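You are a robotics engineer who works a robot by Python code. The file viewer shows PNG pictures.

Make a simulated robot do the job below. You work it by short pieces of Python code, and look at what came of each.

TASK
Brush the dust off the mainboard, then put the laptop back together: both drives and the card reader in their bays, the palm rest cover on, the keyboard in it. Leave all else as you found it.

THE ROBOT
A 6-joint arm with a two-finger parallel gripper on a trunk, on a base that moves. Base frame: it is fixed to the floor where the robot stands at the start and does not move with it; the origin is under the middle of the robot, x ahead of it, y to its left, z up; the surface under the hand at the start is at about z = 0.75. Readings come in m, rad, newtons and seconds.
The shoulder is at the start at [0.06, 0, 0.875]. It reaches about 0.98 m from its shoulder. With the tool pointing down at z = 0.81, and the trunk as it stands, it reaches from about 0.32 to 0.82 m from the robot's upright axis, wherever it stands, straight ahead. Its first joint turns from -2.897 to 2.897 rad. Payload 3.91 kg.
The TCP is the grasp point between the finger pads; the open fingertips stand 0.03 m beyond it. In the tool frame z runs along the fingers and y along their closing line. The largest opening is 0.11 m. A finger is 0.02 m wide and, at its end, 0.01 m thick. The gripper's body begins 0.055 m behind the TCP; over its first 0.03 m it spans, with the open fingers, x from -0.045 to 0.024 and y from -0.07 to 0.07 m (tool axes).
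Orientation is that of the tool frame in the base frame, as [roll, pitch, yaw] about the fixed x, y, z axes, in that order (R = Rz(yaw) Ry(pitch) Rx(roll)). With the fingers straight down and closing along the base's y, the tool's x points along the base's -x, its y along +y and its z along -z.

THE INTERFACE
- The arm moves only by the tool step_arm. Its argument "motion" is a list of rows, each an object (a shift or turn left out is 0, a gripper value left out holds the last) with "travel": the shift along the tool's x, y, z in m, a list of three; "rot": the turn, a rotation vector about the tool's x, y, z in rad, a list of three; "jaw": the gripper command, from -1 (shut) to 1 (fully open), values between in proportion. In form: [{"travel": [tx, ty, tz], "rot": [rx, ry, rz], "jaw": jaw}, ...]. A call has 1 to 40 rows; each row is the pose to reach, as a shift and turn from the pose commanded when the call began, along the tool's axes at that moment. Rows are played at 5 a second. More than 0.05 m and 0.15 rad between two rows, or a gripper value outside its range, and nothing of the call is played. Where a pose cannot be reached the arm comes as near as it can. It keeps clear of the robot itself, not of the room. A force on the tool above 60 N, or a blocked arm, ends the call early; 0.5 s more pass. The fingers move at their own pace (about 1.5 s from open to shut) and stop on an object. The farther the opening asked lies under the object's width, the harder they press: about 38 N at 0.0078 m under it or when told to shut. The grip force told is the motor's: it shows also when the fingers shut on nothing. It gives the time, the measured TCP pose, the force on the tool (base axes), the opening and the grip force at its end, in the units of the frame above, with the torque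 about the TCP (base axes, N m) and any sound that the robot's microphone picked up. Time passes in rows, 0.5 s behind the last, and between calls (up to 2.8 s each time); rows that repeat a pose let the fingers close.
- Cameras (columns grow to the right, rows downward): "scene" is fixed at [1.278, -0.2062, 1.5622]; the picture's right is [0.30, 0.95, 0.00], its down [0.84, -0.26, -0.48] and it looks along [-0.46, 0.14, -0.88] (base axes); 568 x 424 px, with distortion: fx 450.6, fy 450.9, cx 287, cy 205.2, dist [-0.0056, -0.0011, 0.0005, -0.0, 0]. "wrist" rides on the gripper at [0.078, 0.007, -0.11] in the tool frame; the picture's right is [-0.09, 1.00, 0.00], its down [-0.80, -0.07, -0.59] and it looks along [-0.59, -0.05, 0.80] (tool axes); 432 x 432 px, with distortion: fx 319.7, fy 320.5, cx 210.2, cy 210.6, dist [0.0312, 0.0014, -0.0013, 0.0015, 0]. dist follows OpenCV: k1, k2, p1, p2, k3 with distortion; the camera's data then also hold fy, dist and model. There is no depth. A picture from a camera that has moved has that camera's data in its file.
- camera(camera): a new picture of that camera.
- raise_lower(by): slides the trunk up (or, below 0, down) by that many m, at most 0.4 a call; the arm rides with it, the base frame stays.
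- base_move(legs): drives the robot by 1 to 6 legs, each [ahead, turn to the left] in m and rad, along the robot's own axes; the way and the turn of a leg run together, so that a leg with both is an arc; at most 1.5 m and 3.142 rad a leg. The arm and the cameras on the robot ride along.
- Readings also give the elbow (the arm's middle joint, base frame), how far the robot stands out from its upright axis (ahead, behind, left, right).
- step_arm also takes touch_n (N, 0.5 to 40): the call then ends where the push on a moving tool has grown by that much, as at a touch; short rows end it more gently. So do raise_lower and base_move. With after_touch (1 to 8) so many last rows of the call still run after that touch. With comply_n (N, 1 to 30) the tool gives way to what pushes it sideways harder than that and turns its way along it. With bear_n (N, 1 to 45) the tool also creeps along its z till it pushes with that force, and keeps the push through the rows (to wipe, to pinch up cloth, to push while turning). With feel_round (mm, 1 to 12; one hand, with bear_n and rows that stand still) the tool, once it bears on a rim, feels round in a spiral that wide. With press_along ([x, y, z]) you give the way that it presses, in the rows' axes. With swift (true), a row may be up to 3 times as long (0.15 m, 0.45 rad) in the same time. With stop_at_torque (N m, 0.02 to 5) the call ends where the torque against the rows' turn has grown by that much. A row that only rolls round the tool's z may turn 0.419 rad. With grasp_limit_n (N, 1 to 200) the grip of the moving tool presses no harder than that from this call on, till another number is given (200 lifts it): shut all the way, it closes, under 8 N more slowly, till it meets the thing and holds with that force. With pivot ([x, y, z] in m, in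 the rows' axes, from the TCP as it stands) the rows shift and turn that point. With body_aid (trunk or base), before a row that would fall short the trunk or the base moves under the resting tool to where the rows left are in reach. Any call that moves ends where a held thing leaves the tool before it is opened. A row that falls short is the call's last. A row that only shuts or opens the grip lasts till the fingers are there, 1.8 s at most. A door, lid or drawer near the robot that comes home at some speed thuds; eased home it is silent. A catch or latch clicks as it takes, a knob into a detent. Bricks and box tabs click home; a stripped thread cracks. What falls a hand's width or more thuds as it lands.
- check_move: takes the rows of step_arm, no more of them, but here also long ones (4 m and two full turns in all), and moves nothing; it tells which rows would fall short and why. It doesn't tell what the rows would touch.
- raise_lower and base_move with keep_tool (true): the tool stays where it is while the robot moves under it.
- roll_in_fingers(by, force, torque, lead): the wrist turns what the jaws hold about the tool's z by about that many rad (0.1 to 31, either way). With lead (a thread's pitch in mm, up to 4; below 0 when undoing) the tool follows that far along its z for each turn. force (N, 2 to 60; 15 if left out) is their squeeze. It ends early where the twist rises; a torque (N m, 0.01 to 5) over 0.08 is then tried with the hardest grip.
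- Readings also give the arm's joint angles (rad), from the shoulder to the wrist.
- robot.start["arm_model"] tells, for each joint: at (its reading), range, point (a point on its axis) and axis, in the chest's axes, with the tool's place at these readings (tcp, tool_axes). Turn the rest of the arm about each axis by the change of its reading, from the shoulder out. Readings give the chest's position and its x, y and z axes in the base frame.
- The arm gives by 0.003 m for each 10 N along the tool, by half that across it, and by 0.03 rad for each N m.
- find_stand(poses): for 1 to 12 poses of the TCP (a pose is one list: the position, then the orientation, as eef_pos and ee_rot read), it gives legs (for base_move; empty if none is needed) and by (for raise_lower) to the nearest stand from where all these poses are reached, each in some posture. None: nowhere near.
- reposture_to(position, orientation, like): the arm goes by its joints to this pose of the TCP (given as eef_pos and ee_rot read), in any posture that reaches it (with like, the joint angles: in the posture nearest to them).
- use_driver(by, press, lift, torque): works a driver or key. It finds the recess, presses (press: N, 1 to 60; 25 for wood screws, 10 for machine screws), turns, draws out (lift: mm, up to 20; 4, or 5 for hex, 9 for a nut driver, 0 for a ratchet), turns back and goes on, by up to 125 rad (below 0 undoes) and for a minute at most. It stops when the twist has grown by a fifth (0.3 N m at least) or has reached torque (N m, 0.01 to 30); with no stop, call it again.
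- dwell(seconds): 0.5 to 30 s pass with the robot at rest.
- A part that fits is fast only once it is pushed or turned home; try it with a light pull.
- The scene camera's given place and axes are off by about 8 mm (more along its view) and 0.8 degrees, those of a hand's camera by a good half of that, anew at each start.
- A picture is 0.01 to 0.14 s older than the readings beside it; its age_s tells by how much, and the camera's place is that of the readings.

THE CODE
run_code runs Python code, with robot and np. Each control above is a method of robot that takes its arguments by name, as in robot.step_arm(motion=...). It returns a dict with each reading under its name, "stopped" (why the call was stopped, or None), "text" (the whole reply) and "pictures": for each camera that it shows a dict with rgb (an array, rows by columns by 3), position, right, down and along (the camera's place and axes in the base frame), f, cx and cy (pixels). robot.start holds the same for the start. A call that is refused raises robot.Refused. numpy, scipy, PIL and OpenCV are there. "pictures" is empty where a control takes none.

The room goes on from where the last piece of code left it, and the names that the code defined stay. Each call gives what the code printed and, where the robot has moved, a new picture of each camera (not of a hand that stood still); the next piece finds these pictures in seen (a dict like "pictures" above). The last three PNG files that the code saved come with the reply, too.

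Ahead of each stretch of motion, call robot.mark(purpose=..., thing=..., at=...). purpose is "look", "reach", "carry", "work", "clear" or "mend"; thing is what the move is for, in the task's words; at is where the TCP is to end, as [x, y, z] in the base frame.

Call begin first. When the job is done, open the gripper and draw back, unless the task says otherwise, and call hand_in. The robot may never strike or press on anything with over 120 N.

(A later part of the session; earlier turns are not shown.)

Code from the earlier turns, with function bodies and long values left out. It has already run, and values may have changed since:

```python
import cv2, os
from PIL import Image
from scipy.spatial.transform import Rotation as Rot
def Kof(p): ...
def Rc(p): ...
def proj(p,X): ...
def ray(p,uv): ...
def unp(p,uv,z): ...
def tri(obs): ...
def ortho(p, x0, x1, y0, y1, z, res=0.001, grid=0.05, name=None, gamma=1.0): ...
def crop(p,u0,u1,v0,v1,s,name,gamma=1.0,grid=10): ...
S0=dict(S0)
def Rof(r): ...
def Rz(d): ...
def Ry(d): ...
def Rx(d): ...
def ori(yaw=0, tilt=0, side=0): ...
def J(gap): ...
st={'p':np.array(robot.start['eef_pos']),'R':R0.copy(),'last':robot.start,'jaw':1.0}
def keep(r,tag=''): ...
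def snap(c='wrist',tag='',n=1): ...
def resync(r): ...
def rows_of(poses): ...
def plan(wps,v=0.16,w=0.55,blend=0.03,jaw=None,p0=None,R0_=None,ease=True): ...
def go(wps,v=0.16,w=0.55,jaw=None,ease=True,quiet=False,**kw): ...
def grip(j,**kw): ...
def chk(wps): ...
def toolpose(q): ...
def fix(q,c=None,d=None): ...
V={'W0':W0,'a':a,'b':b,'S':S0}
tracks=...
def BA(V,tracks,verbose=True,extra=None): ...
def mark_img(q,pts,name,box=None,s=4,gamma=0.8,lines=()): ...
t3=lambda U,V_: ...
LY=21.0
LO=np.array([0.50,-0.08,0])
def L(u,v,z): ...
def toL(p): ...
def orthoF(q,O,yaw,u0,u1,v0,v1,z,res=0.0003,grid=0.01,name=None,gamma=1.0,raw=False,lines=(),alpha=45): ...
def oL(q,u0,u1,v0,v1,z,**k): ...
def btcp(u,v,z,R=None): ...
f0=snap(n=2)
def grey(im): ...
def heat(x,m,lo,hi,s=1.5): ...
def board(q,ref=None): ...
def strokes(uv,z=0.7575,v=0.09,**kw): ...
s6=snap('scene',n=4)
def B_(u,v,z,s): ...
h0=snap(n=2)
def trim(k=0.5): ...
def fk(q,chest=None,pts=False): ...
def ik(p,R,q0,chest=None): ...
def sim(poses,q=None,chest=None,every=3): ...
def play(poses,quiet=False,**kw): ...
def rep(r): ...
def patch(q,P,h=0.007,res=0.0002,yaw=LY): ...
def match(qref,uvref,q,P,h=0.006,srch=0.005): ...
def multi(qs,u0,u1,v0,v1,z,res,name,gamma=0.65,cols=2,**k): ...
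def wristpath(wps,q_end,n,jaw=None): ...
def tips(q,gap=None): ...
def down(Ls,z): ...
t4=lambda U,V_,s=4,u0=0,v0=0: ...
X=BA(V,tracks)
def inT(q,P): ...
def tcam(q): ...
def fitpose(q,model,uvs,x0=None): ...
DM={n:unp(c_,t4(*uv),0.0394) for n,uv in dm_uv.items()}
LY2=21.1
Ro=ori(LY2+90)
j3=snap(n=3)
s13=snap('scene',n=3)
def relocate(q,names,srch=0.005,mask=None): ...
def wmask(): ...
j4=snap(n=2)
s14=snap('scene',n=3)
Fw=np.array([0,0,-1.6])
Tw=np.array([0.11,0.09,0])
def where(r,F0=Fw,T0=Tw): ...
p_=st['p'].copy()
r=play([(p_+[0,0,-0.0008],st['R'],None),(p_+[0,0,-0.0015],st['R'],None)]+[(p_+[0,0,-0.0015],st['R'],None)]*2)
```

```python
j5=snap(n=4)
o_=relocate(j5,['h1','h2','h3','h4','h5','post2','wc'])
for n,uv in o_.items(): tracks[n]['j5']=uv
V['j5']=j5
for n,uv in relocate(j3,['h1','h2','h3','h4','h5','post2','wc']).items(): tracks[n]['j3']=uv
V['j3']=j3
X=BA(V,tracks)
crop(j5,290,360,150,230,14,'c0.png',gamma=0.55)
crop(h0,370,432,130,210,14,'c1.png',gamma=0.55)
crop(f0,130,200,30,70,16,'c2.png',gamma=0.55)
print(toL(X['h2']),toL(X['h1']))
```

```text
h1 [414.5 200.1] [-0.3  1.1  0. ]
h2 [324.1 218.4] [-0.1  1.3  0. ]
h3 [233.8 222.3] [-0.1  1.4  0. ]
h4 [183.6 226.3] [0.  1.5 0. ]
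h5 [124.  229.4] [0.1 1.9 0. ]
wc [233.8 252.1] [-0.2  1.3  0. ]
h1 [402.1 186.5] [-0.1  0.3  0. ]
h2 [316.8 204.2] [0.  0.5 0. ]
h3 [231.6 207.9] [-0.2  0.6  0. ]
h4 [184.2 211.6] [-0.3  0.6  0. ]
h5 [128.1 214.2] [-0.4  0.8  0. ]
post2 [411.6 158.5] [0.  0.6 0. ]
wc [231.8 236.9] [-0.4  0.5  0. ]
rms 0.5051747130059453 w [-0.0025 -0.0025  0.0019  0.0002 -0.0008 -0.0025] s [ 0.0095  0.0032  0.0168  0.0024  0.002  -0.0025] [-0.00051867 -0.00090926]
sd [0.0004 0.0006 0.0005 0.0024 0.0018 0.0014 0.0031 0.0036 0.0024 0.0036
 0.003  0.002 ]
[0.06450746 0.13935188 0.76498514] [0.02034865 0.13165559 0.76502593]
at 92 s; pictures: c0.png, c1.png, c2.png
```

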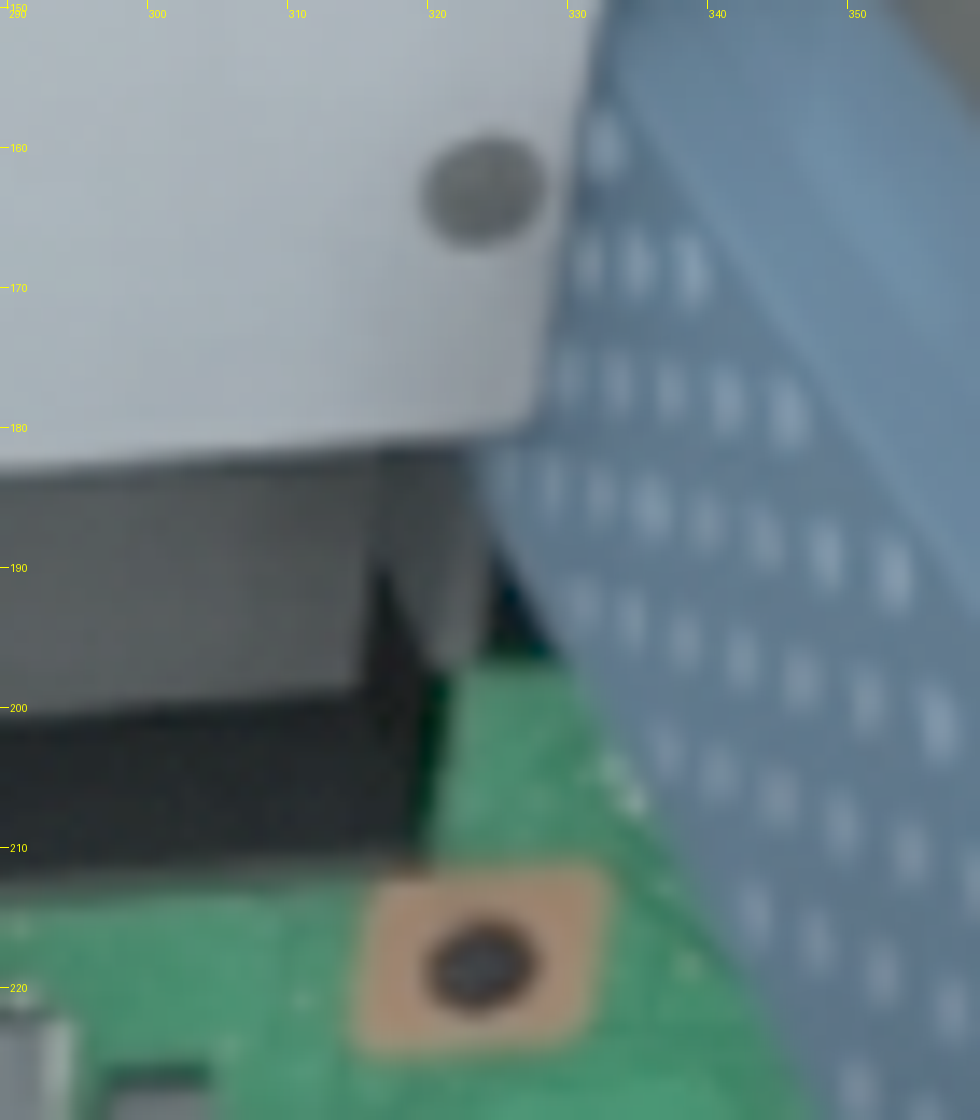

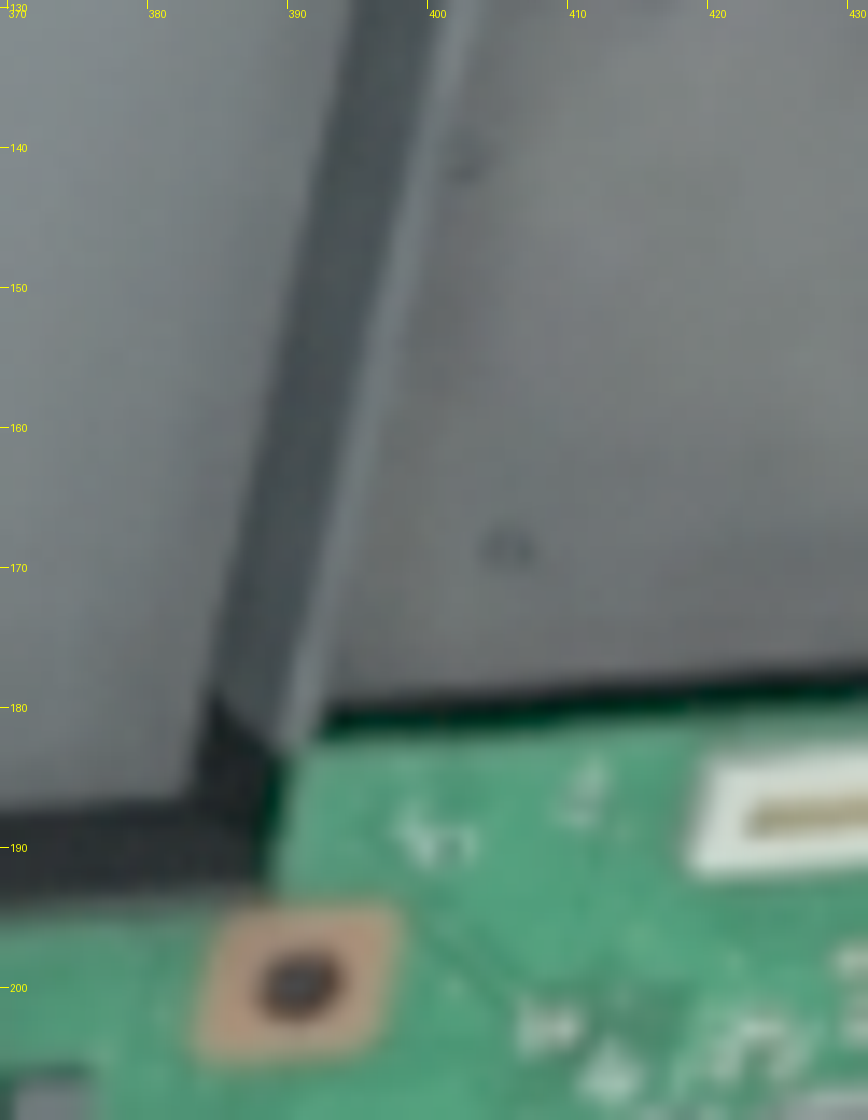

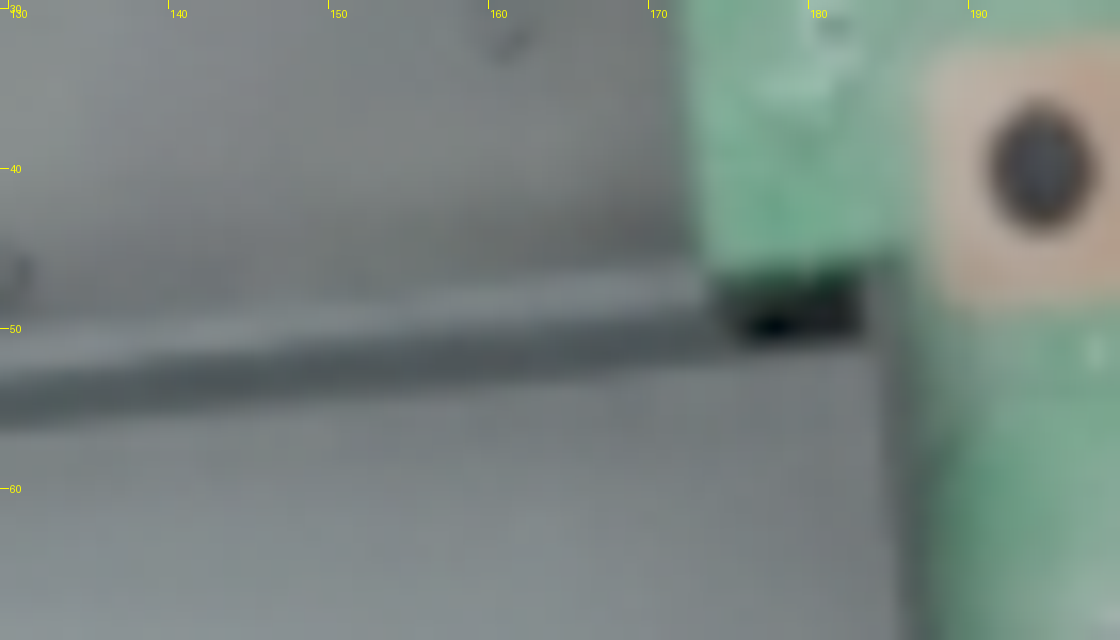

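```python
robot.mark(purpose='clear',thing='optical drive',at=L(0.125,0.08,0.81).tolist())
p_=st['p']+[0,0,0.001]
r=play([(p_,Ro,None),(p_,Ro,1.0),(p_,Ro,1.0)])
robot.mark(purpose='reach',thing='optical drive bezel',at=L(0.1335,-0.034,0.785).tolist())
r=go([(p_+[0,0,0.018],Ro,0.06),(L(0.1335,0.0,0.822),Ro,0.13),(L(0.1335,-0.034,0.815),Ro,0.08)],jaw=J(0.09))
j6=snap(n=3);s15=snap('scene',n=3)
mark_img(j6,[],'c0.png',(0,432,0,290),4,lines=down(tips(j6),0.755))
oL(s15,0.04,0.26,-0.08,0.16,0.766,res=0.00025,name='c1.png',gamma=0.7)
```

```text
resid mm [ 0.5 -0.1  0.5]
t 93.1 pos [0.573, 0.064, 0.7939] rot [3.141, 0.004, -1.203] F [0.5, 1.1, 0.5] T [-0.01, 0.01, -0.02] gap 0.1098 grip 0.0 stop 
    ['mean force: [-0.07, -0.34, -0.19]']
resid mm [ 0.5 -0.3  0.5]
t 95.5 pos [0.6363, -0.0636, 0.8145] rot [-3.14, 0.001, -1.197] F [-1.0, 1.5, -0.4] T [-0.03, -0.07, -0.01] gap 0.1046 grip 37.6 stop
at 96 s; pictures: scene, wrist, c0.png, c1.png
```

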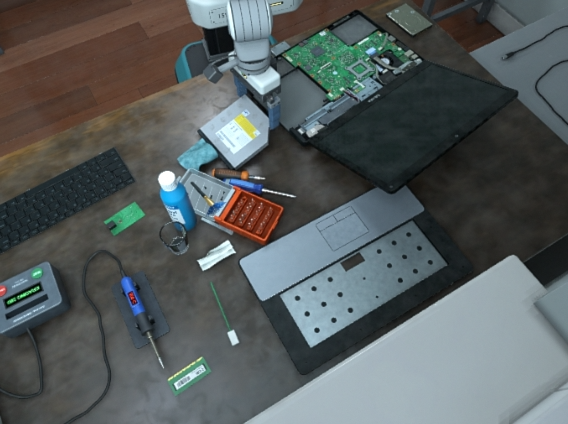

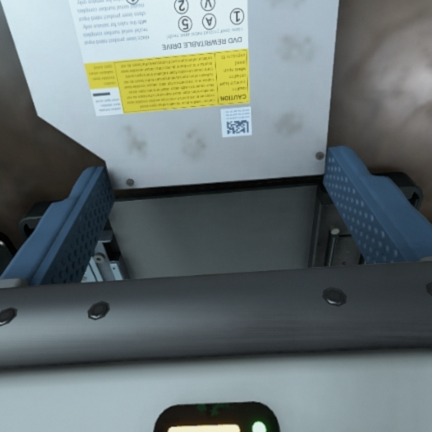

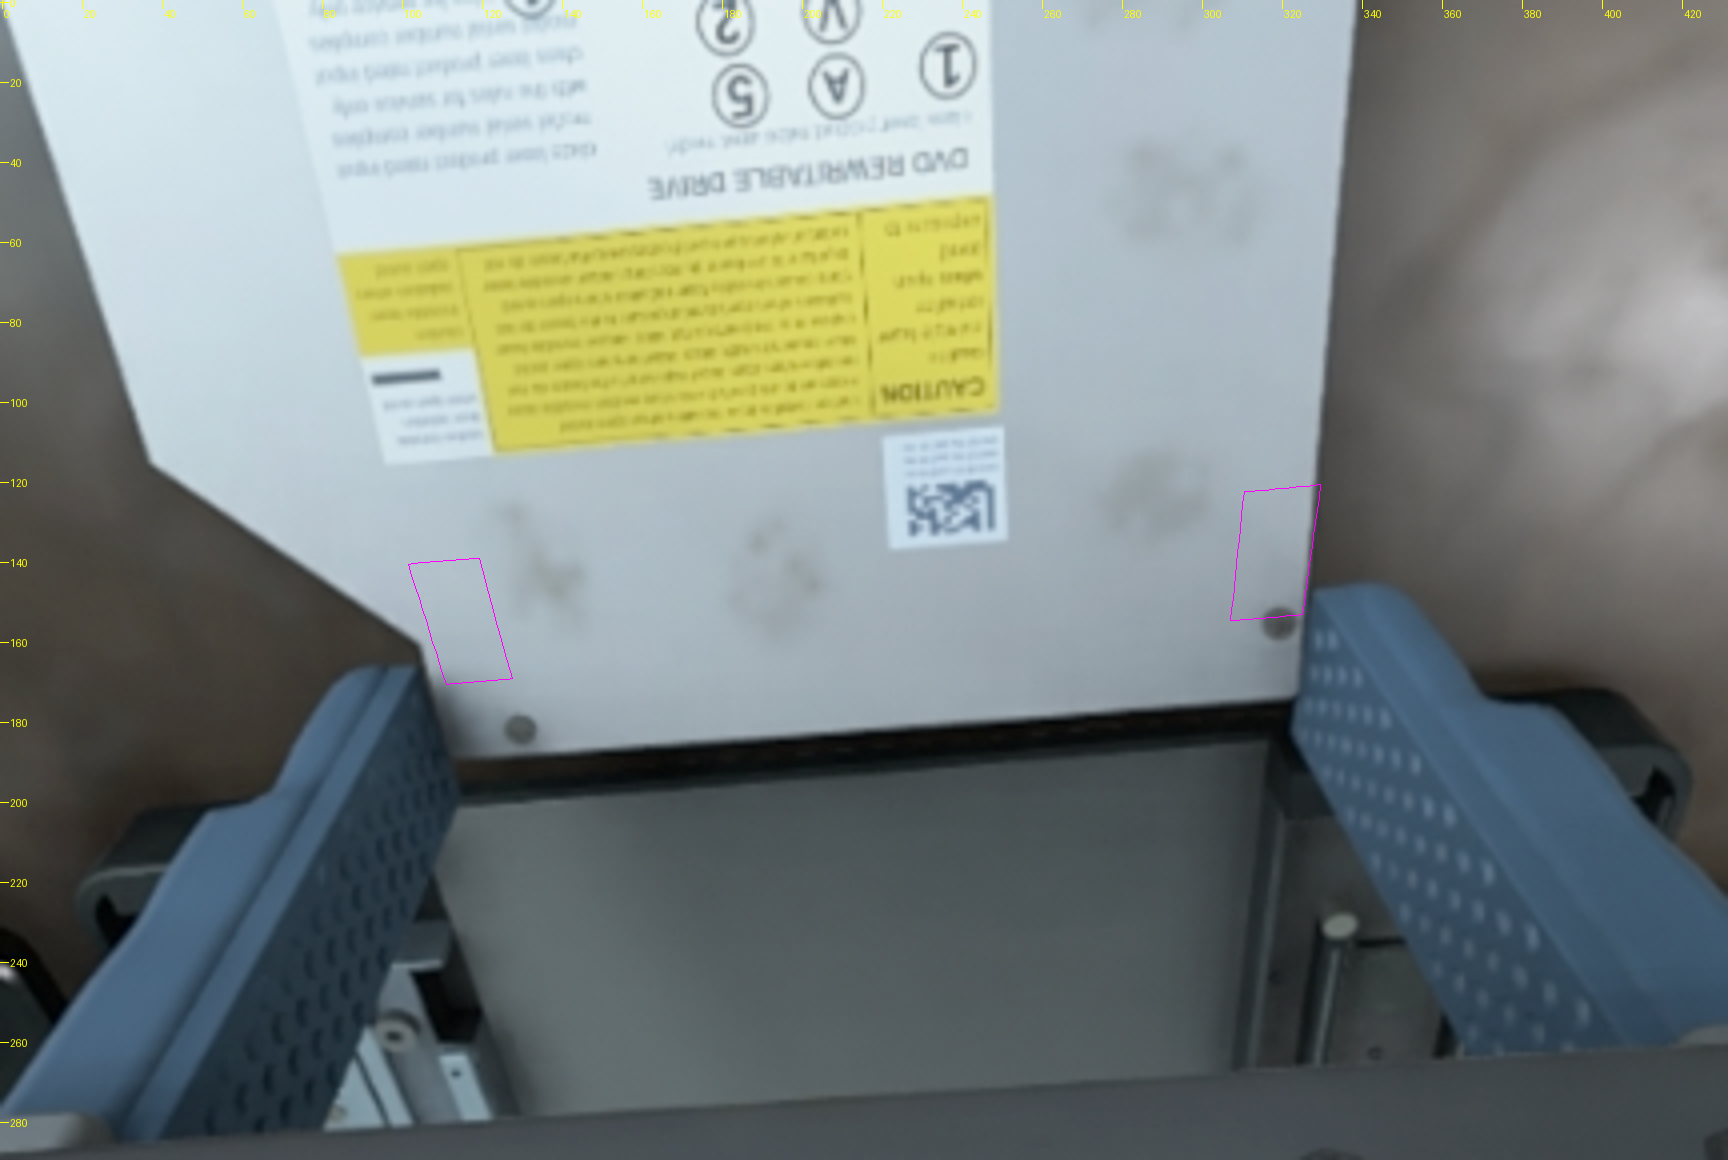

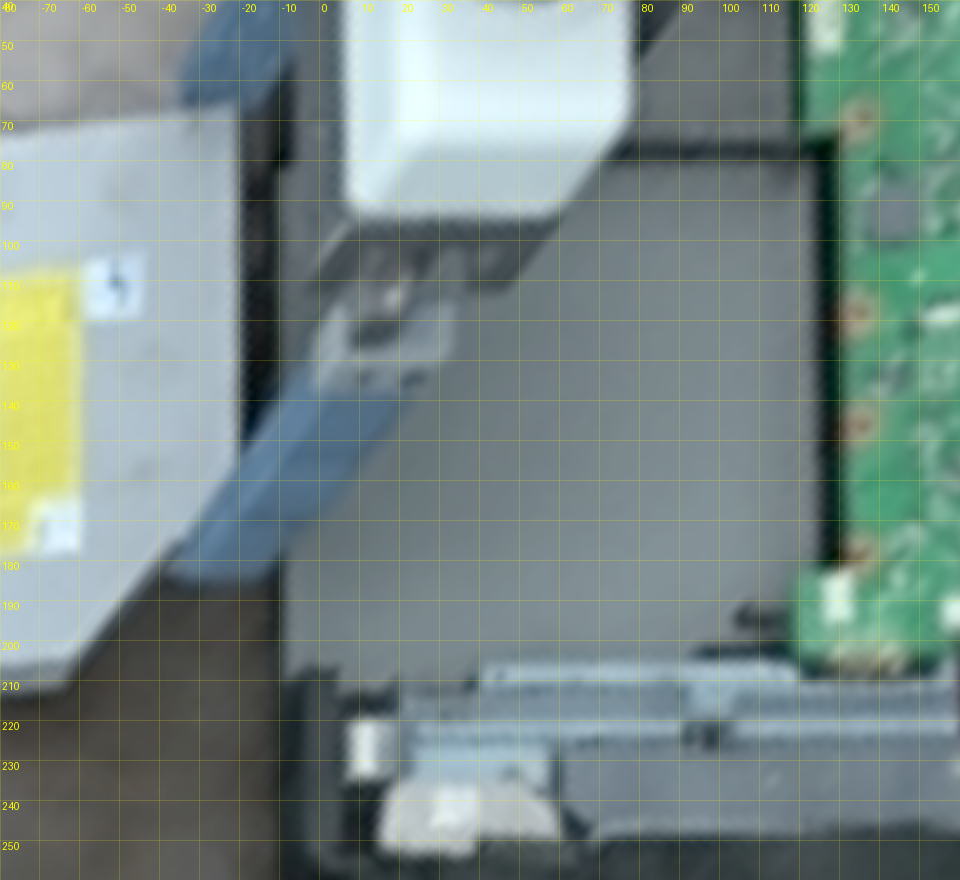

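```python
s15=snap('scene',n=6)
A_=np.array(orthoF(S0,[0,0],0,0.52,0.98,-0.40,0.04,0.755,res=0.00055,grid=0.02,gamma=0.75));B_im=np.array(orthoF(s15,[0,0],0,0.52,0.98,-0.40,0.04,0.755,res=0.00055,grid=0.02,gamma=0.75))
Image.fromarray(np.hstack([A_,B_im])).save('c0.png')
crop(s15,145,315,80,265,8,'c1.png',gamma=0.75)
ob=dict(A=(1298,697),E=(149,463),B2=(420,646),Y1=(336,255),Y2=(494,455),o=(520,729),c1=(947,65),o2=(1279,623),Y3=(992,194),Y4=(999,411),q=(890,549))
x,e=fitpose(j6,[DM[n] for n in ob],[t4(*ob[n]) for n in ob]);print(x*1000,np.degrees(x[3:]),e)
DM['C']=DM['A']+[0.133,0,0];DM['D']=DM['A']+[0.133,-0.1307,0]
tp,tR=toolpose(j6)
for n in['A','B','B2','E','C','D']:
    pt=Rot.from_rotvec(x[3:]).apply(DM[n])+x[:3];print(n,np.round(pt*1000,1),np.round(toL(tp+tR@pt)*1000,1))
for n,uv in dict(p2=(1339,926)).items(): print(toL(unp(fix(j6),t4(*uv),X[n][2]))-toL(X[n]))
```

```text
[  10.21298953   -0.87809159   -8.78043904   -2.54883801 -181.81058219
    3.9868345 ] [ -0.14603766 -10.41697903   0.22842879] [ 0.3 -0.3 -0.3 -0.3  0.2 -0.5  0.1  0.2  0.2  0.3 -0.   0.3  0.1  0.1
 -0.   0.2  0.  -0.1 -0.2 -0.  -0.3  0. ]
A [-3.9 52.6 28.6] [ 79.8 -30.7 786. ]
B [ -3.7 -52.2  28.8] [184.6 -30.5 786.2]
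B2 [ 11.2 -52.3  31.6] [184.7 -45.4 783.5]
E [ 33.9 -77.8  35.8] [210.4 -68.  779.4]
C [126.9  53.2  52.6] [  79.9 -161.5  762. ]
D [127.4 -77.5  53. ] [ 210.6 -161.4  762.2]
[ 0.00502141 -0.00335035  0.        ]
at 96 s; pictures: c0.png, c1.png
```

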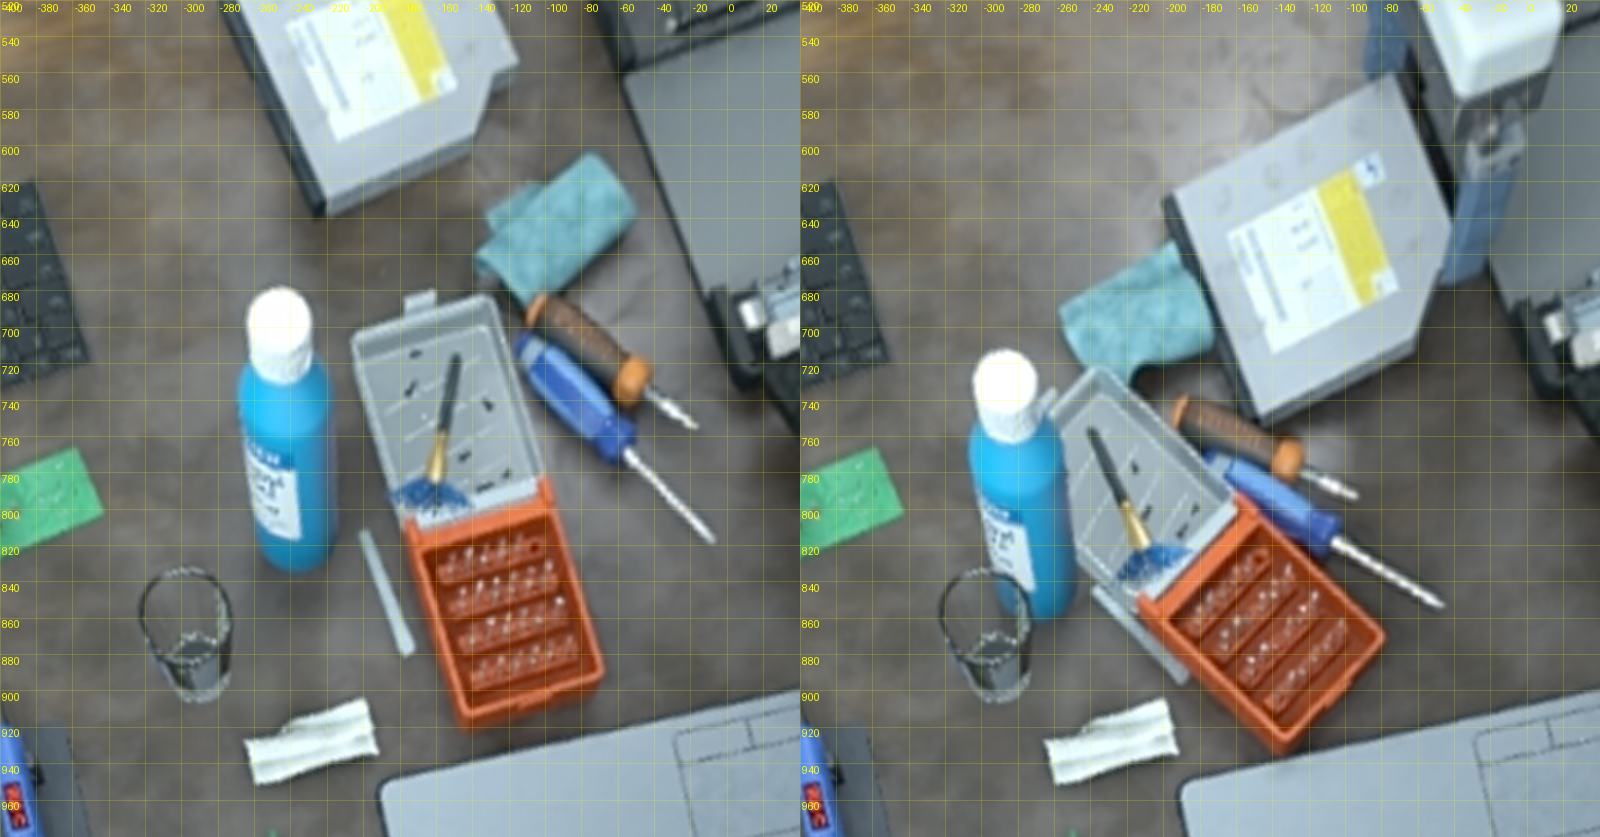

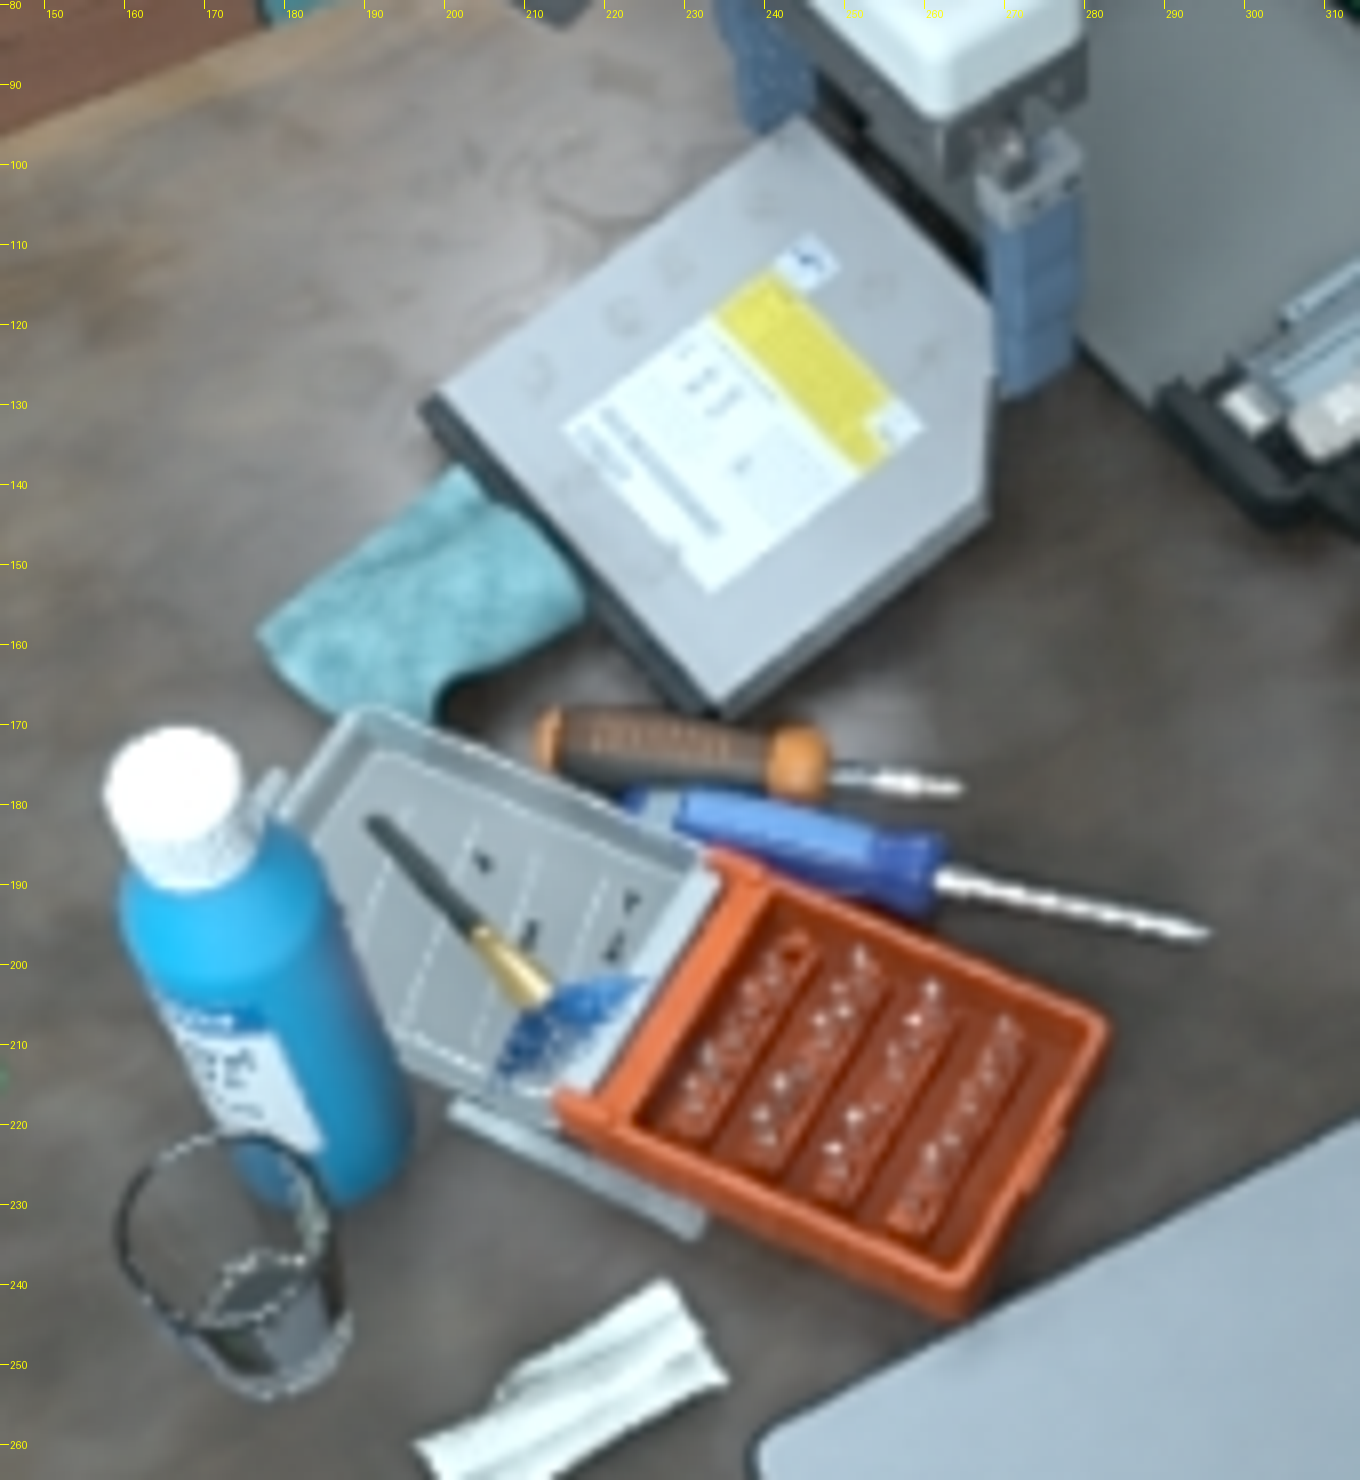

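```python
robot.mark(purpose='mend',thing='optical drive',at=L(0.1325,-0.032,0.784).tolist())
p_=st['p']+Rz(LY)@np.array([0,0.002,0])+[0,0,-0.0245]
r=go([(p_,Ro)],v=0.025,jaw=-1,touch_n=4)
r=play([(st['p'],Ro,1.0)]*2)
j7=snap(n=3)
mark_img(j7,[],'c0.png',(0,432,0,290),4,lines=tips(j7))
```

```text
resid mm [-1.6  0.2 -1.2]
t 97.7 pos [0.6375, -0.0621, 0.7915] rot [3.141, 0.001, -1.2] F [-0.4, 0.0, -1.0] T [-0.04, 0.02, -0.03] gap 0.1046 grip 38.1 stop 
resid mm [-1.1  0.  -0.5]
t 98.2 pos [0.6376, -0.062, 0.7913] rot [3.141, 0.001, -1.2] F [-0.7, -0.3, 0.4] T [-0.02, 0.04, -0.01] gap 0.1096 grip 0.1 stop
at 98 s; pictures: scene, wrist, c0.png
```

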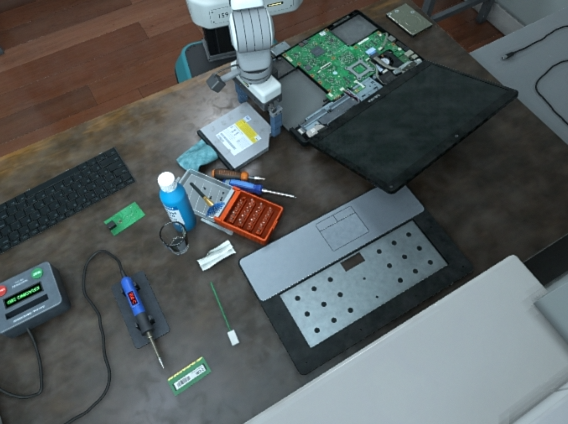

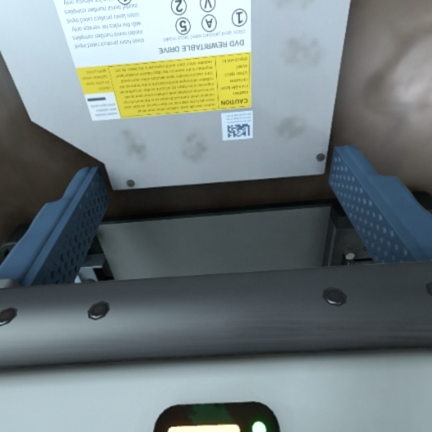

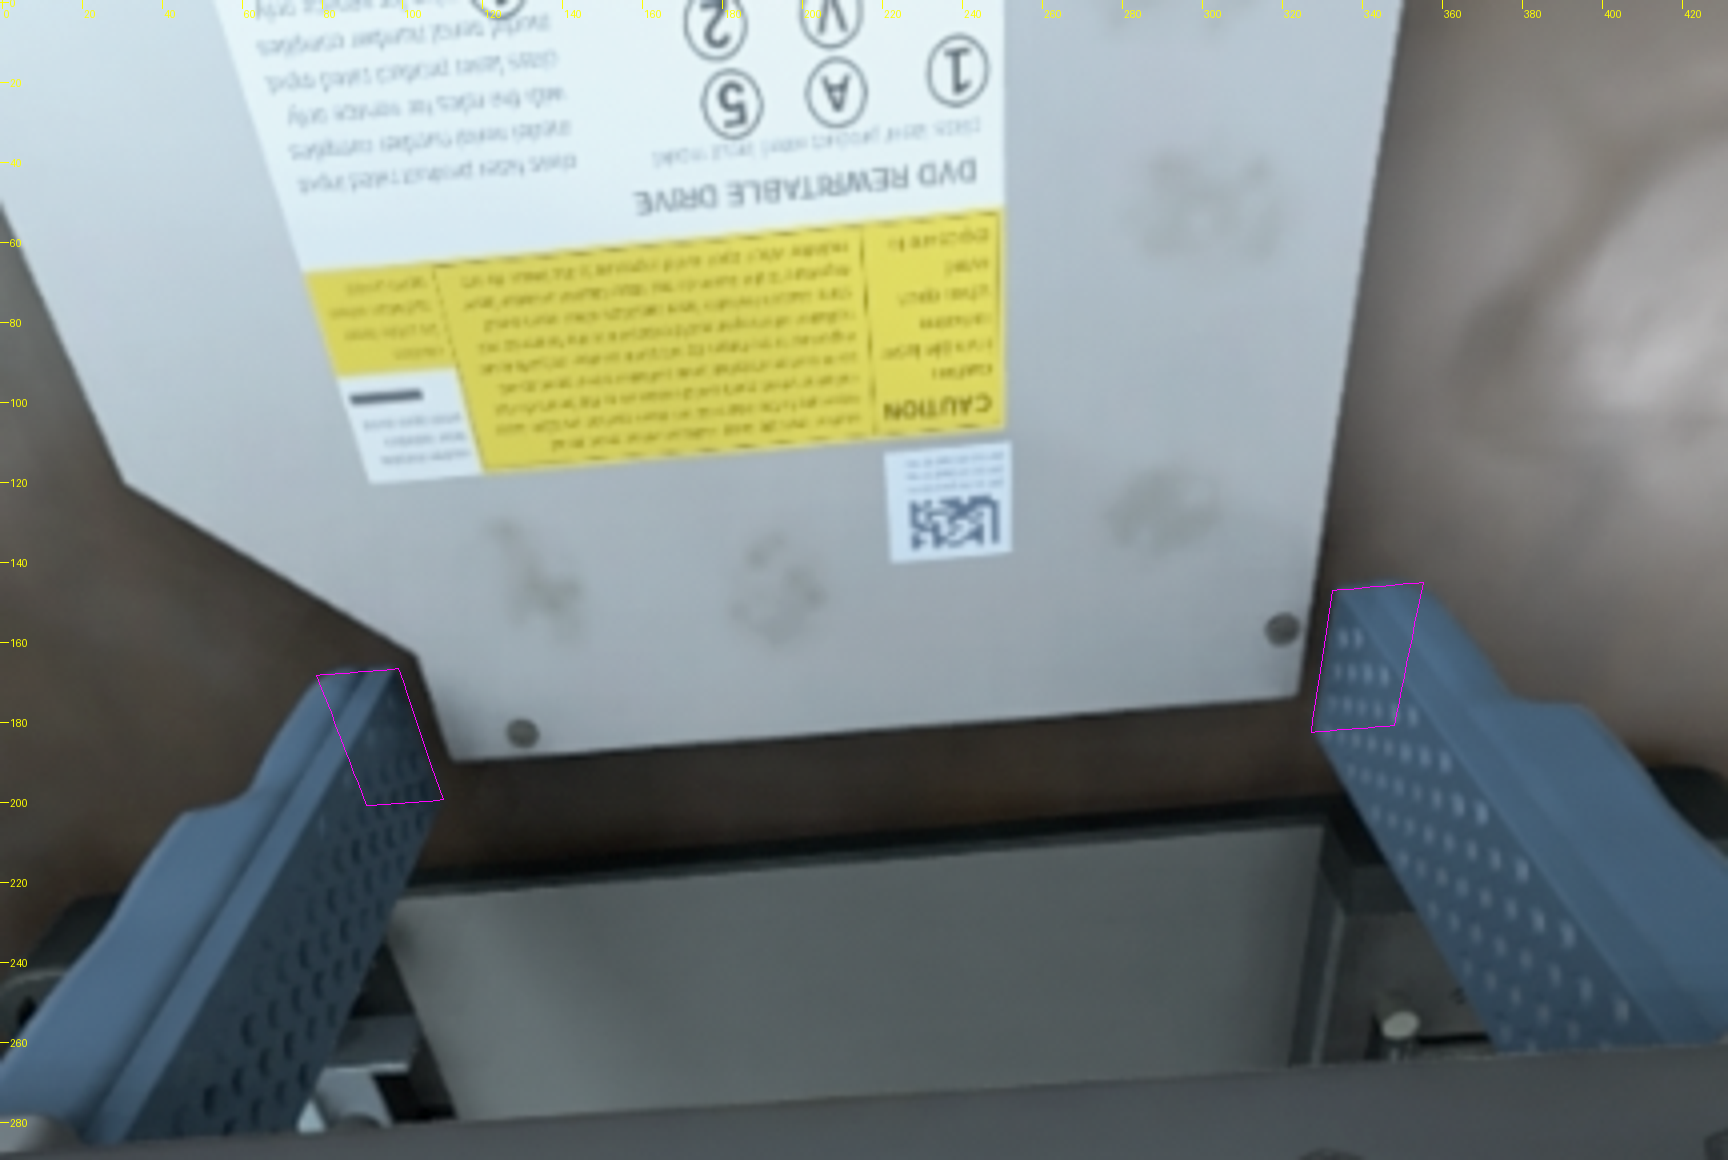

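```python
robot.mark(purpose='mend',thing='optical drive',at=(st['p']+[0,0,-0.006]).tolist())
p_=st['p']+[0,0,-0.006]
r=go([(p_,Ro)],v=0.02,ease=False,jaw=1.0)
r=grip(-1)
r=go([(p_+Rz(LY)@np.array([0,0.002,0.008]),Ro,0.03),(p_+Rz(LY)@np.array([0,0.012,0.035]),Ro,0.06)],jaw=-1)
j8=snap(n=2);s16=snap('scene',n=4)
LO0=LO.copy();LY0=LY
XL={n:toL(X[n]) for n in X}
def toL0(p): return Rz(LY0).T@(np.array(p)-LO0)
def matchL(n,q,h=0.005,srch=0.006,qref=None,mask=None):
    rk='e1' if 'e1' in tracks[n] else 'e2'
    if qref is None: qref=V[rk];P0=unp(fix(qref),tracks[n][rk],X[n][2])
    else: P0=X[n]
    T=patch(qref,P0,h,yaw=LY0);P1=L(*XL[n]);uv=proj(fix(q),P1);H,W_=q['rgb'].shape[:2]
    if not(10<uv[0]<W_-10 and 10<uv[1]<H-10) or (W_==432 and uv[1]>262): return None
    I=patch(q,P1,h+srch,yaw=LY);m=cv2.matchTemplate(I,T,cv2.TM_CCOEFF_NORMED);_,mv,_,(x,y)=cv2.minMaxLoc(m)
    if mv<0.75 or min(x,y)<1 or max(x,y)>m.shape[0]-2: return None
    sp=lambda a_,b_,c_:0.5*(a_-c_)/(a_-2*b_+c_)
    return P1+Rz(LY)@np.array([(y+sp(*m[y-1:y+2,x]))*0.0002-srch,(x+sp(*m[y,x-1:x+2]))*0.0002-srch,0])
def rigid2(A,B):
    A=np.array(A)[:,:2];B=np.array(B)[:,:2];a_=A-A.mean(0);b_=B-B.mean(0)
    th=np.arctan2((a_[:,0]*b_[:,1]-a_[:,1]*b_[:,0]).sum(),(a_*b_).sum());R=Rz(np.degrees(th))[:2,:2];t=B.mean(0)-R@A.mean(0)
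    return np.r_[t,0],np.degrees(th),np.linalg.norm(A@R.T+t-B,axis=1)
LN=['h1','h2','h3','h4','h5','h6','h7','h8','h9','h10','osq','ch1','ch2','ch3','circ','cpu1','cpu2','cpu3','post1','post2','p1','p2','blue','wc','wc2','wc3','fanw']
def findL(q,qref=None,h=0.005,srch=0.006,set_=False):
    global LO,LY
    ms={n:matchL(n,q,h,srch,qref) for n in LN};ms={n:v for n,v in ms.items() if v is not None}
    if len(ms)<2: print('few',ms);return
    while True:
        O,yw,e=rigid2([XL[n] for n in ms],list(ms.values()))
        if e.max()<0.0009 or len(ms)<=3: break
        del ms[list(ms)[e.argmax()]]
    print(list(ms),'O',np.round(O,4),'yaw',round(yw,2),'max err mm',np.round(e.max()*1000,1),'mean shift in L',np.round(np.mean([toL(ms[n])-XL[n] for n in ms],0)*1000,1))
    if set_: LO,LY=O,yw
    return O,yw
findL(s6,qref=s6,h=0.009,srch=0.004)
findL(s16,qref=s6,h=0.009,srch=0.012,set_=True)
mark_img(j8,[L(*XL[n]) for n in['p1','p2','post1']],'c0.png',(0,432,0,290),4)
```

```text
resid mm [ 0.4 -1.1 -0.4]
t 98.9 pos [0.6366, -0.0609, 0.7854] rot [3.141, 0.001, -1.2] F [0.3, -0.5, 0.0] T [-0.02, -0.04, 0.03] gap 0.1096 grip 0.1 stop 
resid mm [-0.1 -0.8  0.2]
t 100.3 pos [0.6369, -0.0608, 0.785] rot [-3.141, 0.002, -1.206] F [-0.4, -0.6, 0.1] T [0.11, -0.07, -0.06] gap 0.1046 grip 37.8 stop 
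    ['mean force: [-0.16, 0.03, 0.19]']
resid mm [-0.   0.   2.7]
t 102.1 pos [0.6327, -0.0508, 0.8173] rot [3.141, 0.004, -1.206] F [-0.4, -0.1, -1.9] T [0.11, 0.08, 0.05] gap 0.1046 grip 37.5 stop 
['h1', 'h2', 'h3', 'h4', 'h5', 'h6', 'h7', 'h8', 'h9', 'h10', 'osq', 'ch1', 'ch2', 'ch3', 'circ', 'cpu1', 'cpu2', 'cpu3', 'post1', 'post2', 'p1', 'p2', 'blue', 'wc', 'wc2', 'wc3', 'fanw'] O [ 0.5  -0.08  0.  ] yaw 21.0 max err mm 0.0 mean shift in L [0. 0. 0.]
['h1', 'h2', 'h3', 'h4', 'h5', 'h7', 'h8', 'h9', 'h10', 'osq', 'ch2', 'circ', 'cpu1', 'cpu2', 'cpu3', 'blue', 'wc', 'wc2', 'wc3', 'fanw'] O [ 0.5088 -0.082   0.    ] yaw 22.15 max err mm 0.8 mean shift in L [ 2.9 -2.6  0. ]
at 102 s; pictures: scene, wrist, c0.png
```

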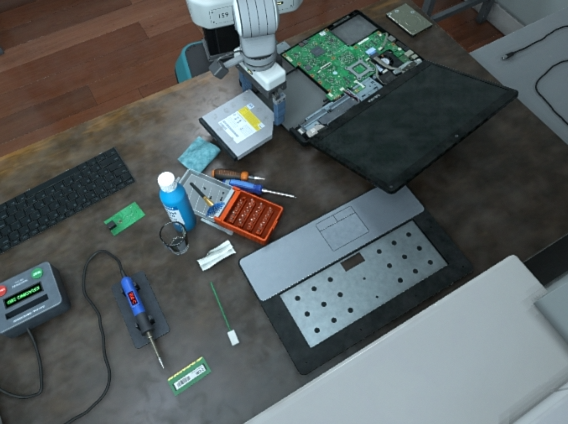

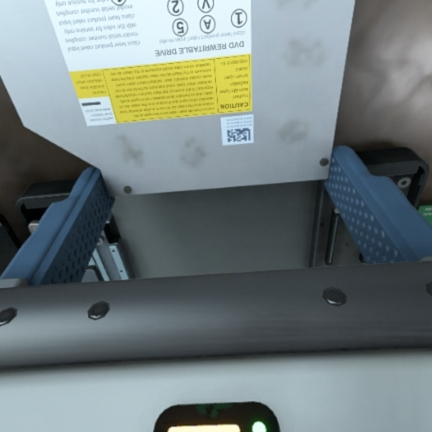

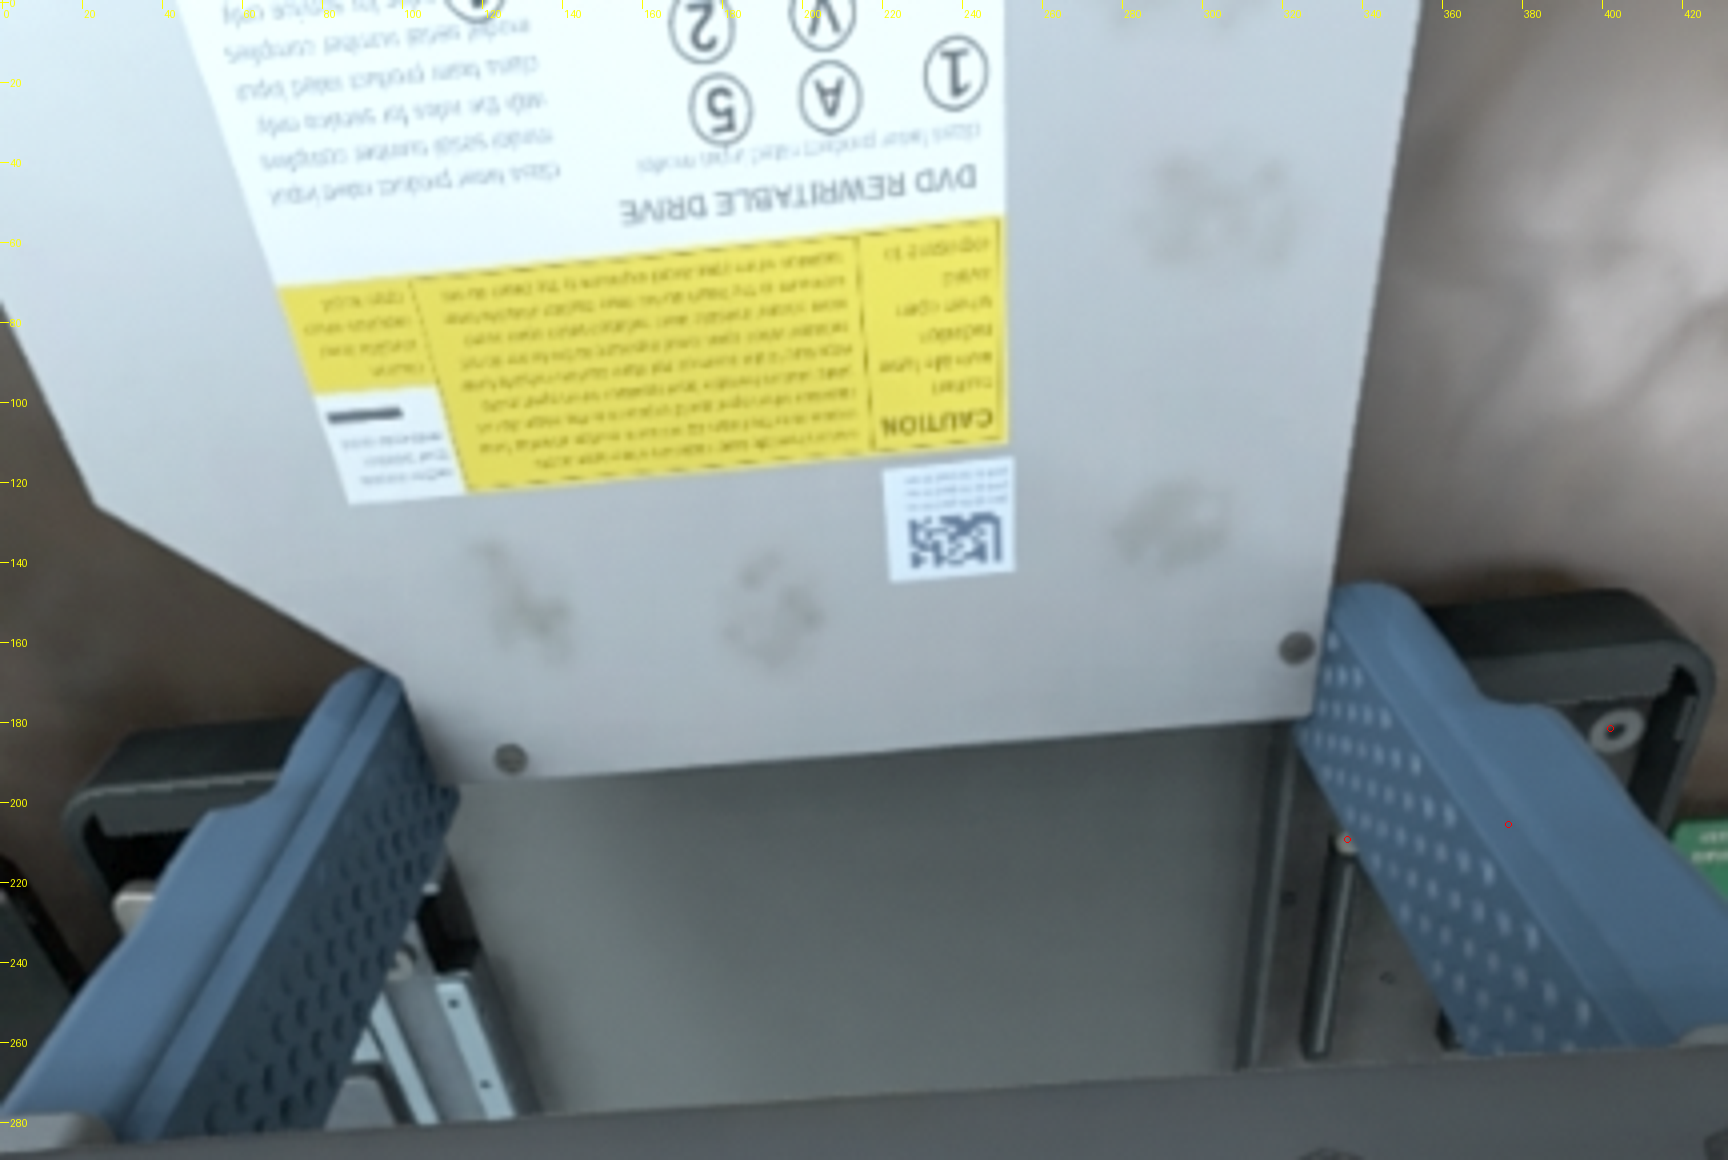

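```python
ob=dict(A=(1310,713),B=(441,786),E=(94,505),Y1=(277,288),Y2=(467,494),o=(511,759),c1=(955,73),o2=(1297,648),Y3=(1003,215),Y4=(1008,442),q=(889,582))
x,e=fitpose(j8,[DM[n] for n in ob],[t4(*ob[n]) for n in ob]);print(x*1000,np.degrees(x[3:]),e)
DT={n:Rot.from_rotvec(x[3:]).apply(DM[n])+x[:3] for n in['A','B','C','D','E']};print({n:np.round(v*1000,1) for n,v in DT.items()})
robot.mark(purpose='carry',thing='optical drive',at=L(0.121,0.109,0.794).tolist())
Ro=ori(LY+90+0.1)
r=go([(L(0.121,0.085,0.82),Ro,0.1),(L(0.121,0.109,0.815),Ro,0.06),(L(0.121,0.109,0.807),Ro,0.05)],jaw=-1)
j9=snap(n=3)
O_,y_=findL(j9)
tp,tR=toolpose(j9)
for n in DT: print(n,np.round(Rz(y_).T@(tp+tR@DT[n]-O_)*1000,1))
```

```text
[  2.89781237  -0.83912979 -15.87837792  -0.29329717   7.49789479
  -3.76310023] [-0.01680469  0.42959773 -0.21560976] [ 0.5  0.3 -0.1  0.1 -0.2 -0.1  0.1  0.2  0.1  0.1 -0.1 -0.3 -0.1  0.1
 -0.4 -0.3  0.1 -0.1 -0.3  0.   0.3 -0.3]
{'A': array([-3.5, 52.6, 23.6]), 'B': array([ -4.1, -52.2,  23.6]), 'C': array([129.5,  52.1,  22.6]), 'D': array([129. , -78.6,  22.6]), 'E': array([ 34. , -78.1,  23.3])}
resid mm [-0.2 -0.7  0.6]
t 104.4 pos [0.58, 0.0653, 0.8064] rot [-3.142, -0.003, -1.182] F [0.0, -0.8, -1.4] T [0.12, 0.05, -0.02] gap 0.1046 grip 37.6 stop 
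['h1', 'h2', 'h3', 'h4', 'h5', 'post2', 'wc'] O [ 0.5078 -0.0812  0.    ] yaw 22.1 max err mm 0.3 mean shift in L [-0.5  1.  -0. ]
A [ 69.5 110.  782.9]
B [174.3 110.8 782.8]
C [ 70.4 -23.  784.2]
D [201.1 -22.1 784.1]
E [200.3  72.8 783.1]
at 104 s; pictures: scene, wrist
```

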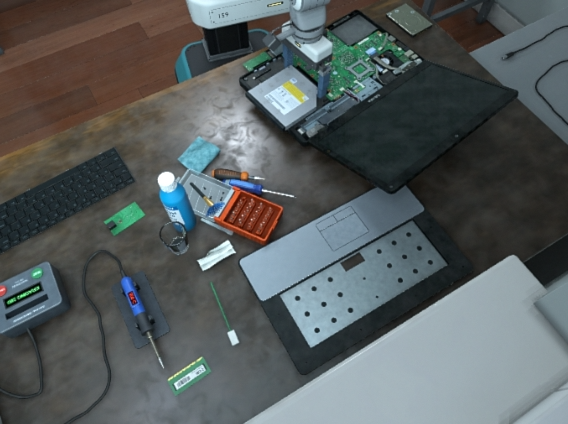

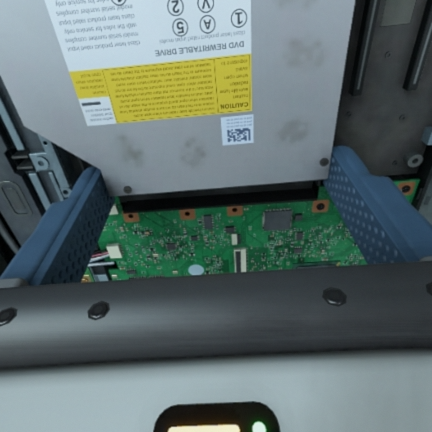

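```python
Ro=Rz(-0.3)@st['R'];p_=st['p']+Rz(LY)@np.array([-0.0014,0.001,0])
r=go([(p_+[0,0,-0.003],Ro,0.015),(p_+[0,0,-0.0145],Ro,0.02)],ease=False,jaw=-1,touch_n=3)
print(toL(r['eef_pos']))
if r['eef_pos'][2]<0.7965:
    robot.mark(purpose='clear',thing='optical drive',at=(st['p']+[0,0,0.025]).tolist())
    p_=st['p'].copy()
    r=play([(p_,Ro,1.0)]*2)
    r=go([(p_+[0,0,0.016],Ro,0.05),(p_+Rz(LY)@np.array([0.004,-0.03,0.028]),Ro,0.1)],jaw=1.0)
    j10=snap(n=2);s17=snap('scene',n=3)
    mark_img(j10,[],'c0.png',(0,432,0,290),3)
    oL(s17,0.04,0.26,-0.08,0.16,0.766,res=0.00025,name='c1.png',gamma=0.7)
```

```text
t 105.6 pos [0.5801, 0.0661, 0.8027] rot [-3.14, -0.002, -1.184] F [-0.3, -0.5, -3.1] T [0.12, 0.1, -0.04] gap 0.1046 grip 37.8 stop stopped in row 3: the force on the tool changed by as much a
[0.12187419 0.11025047 0.8027    ]
at 106 s; pictures: scene, wrist
```

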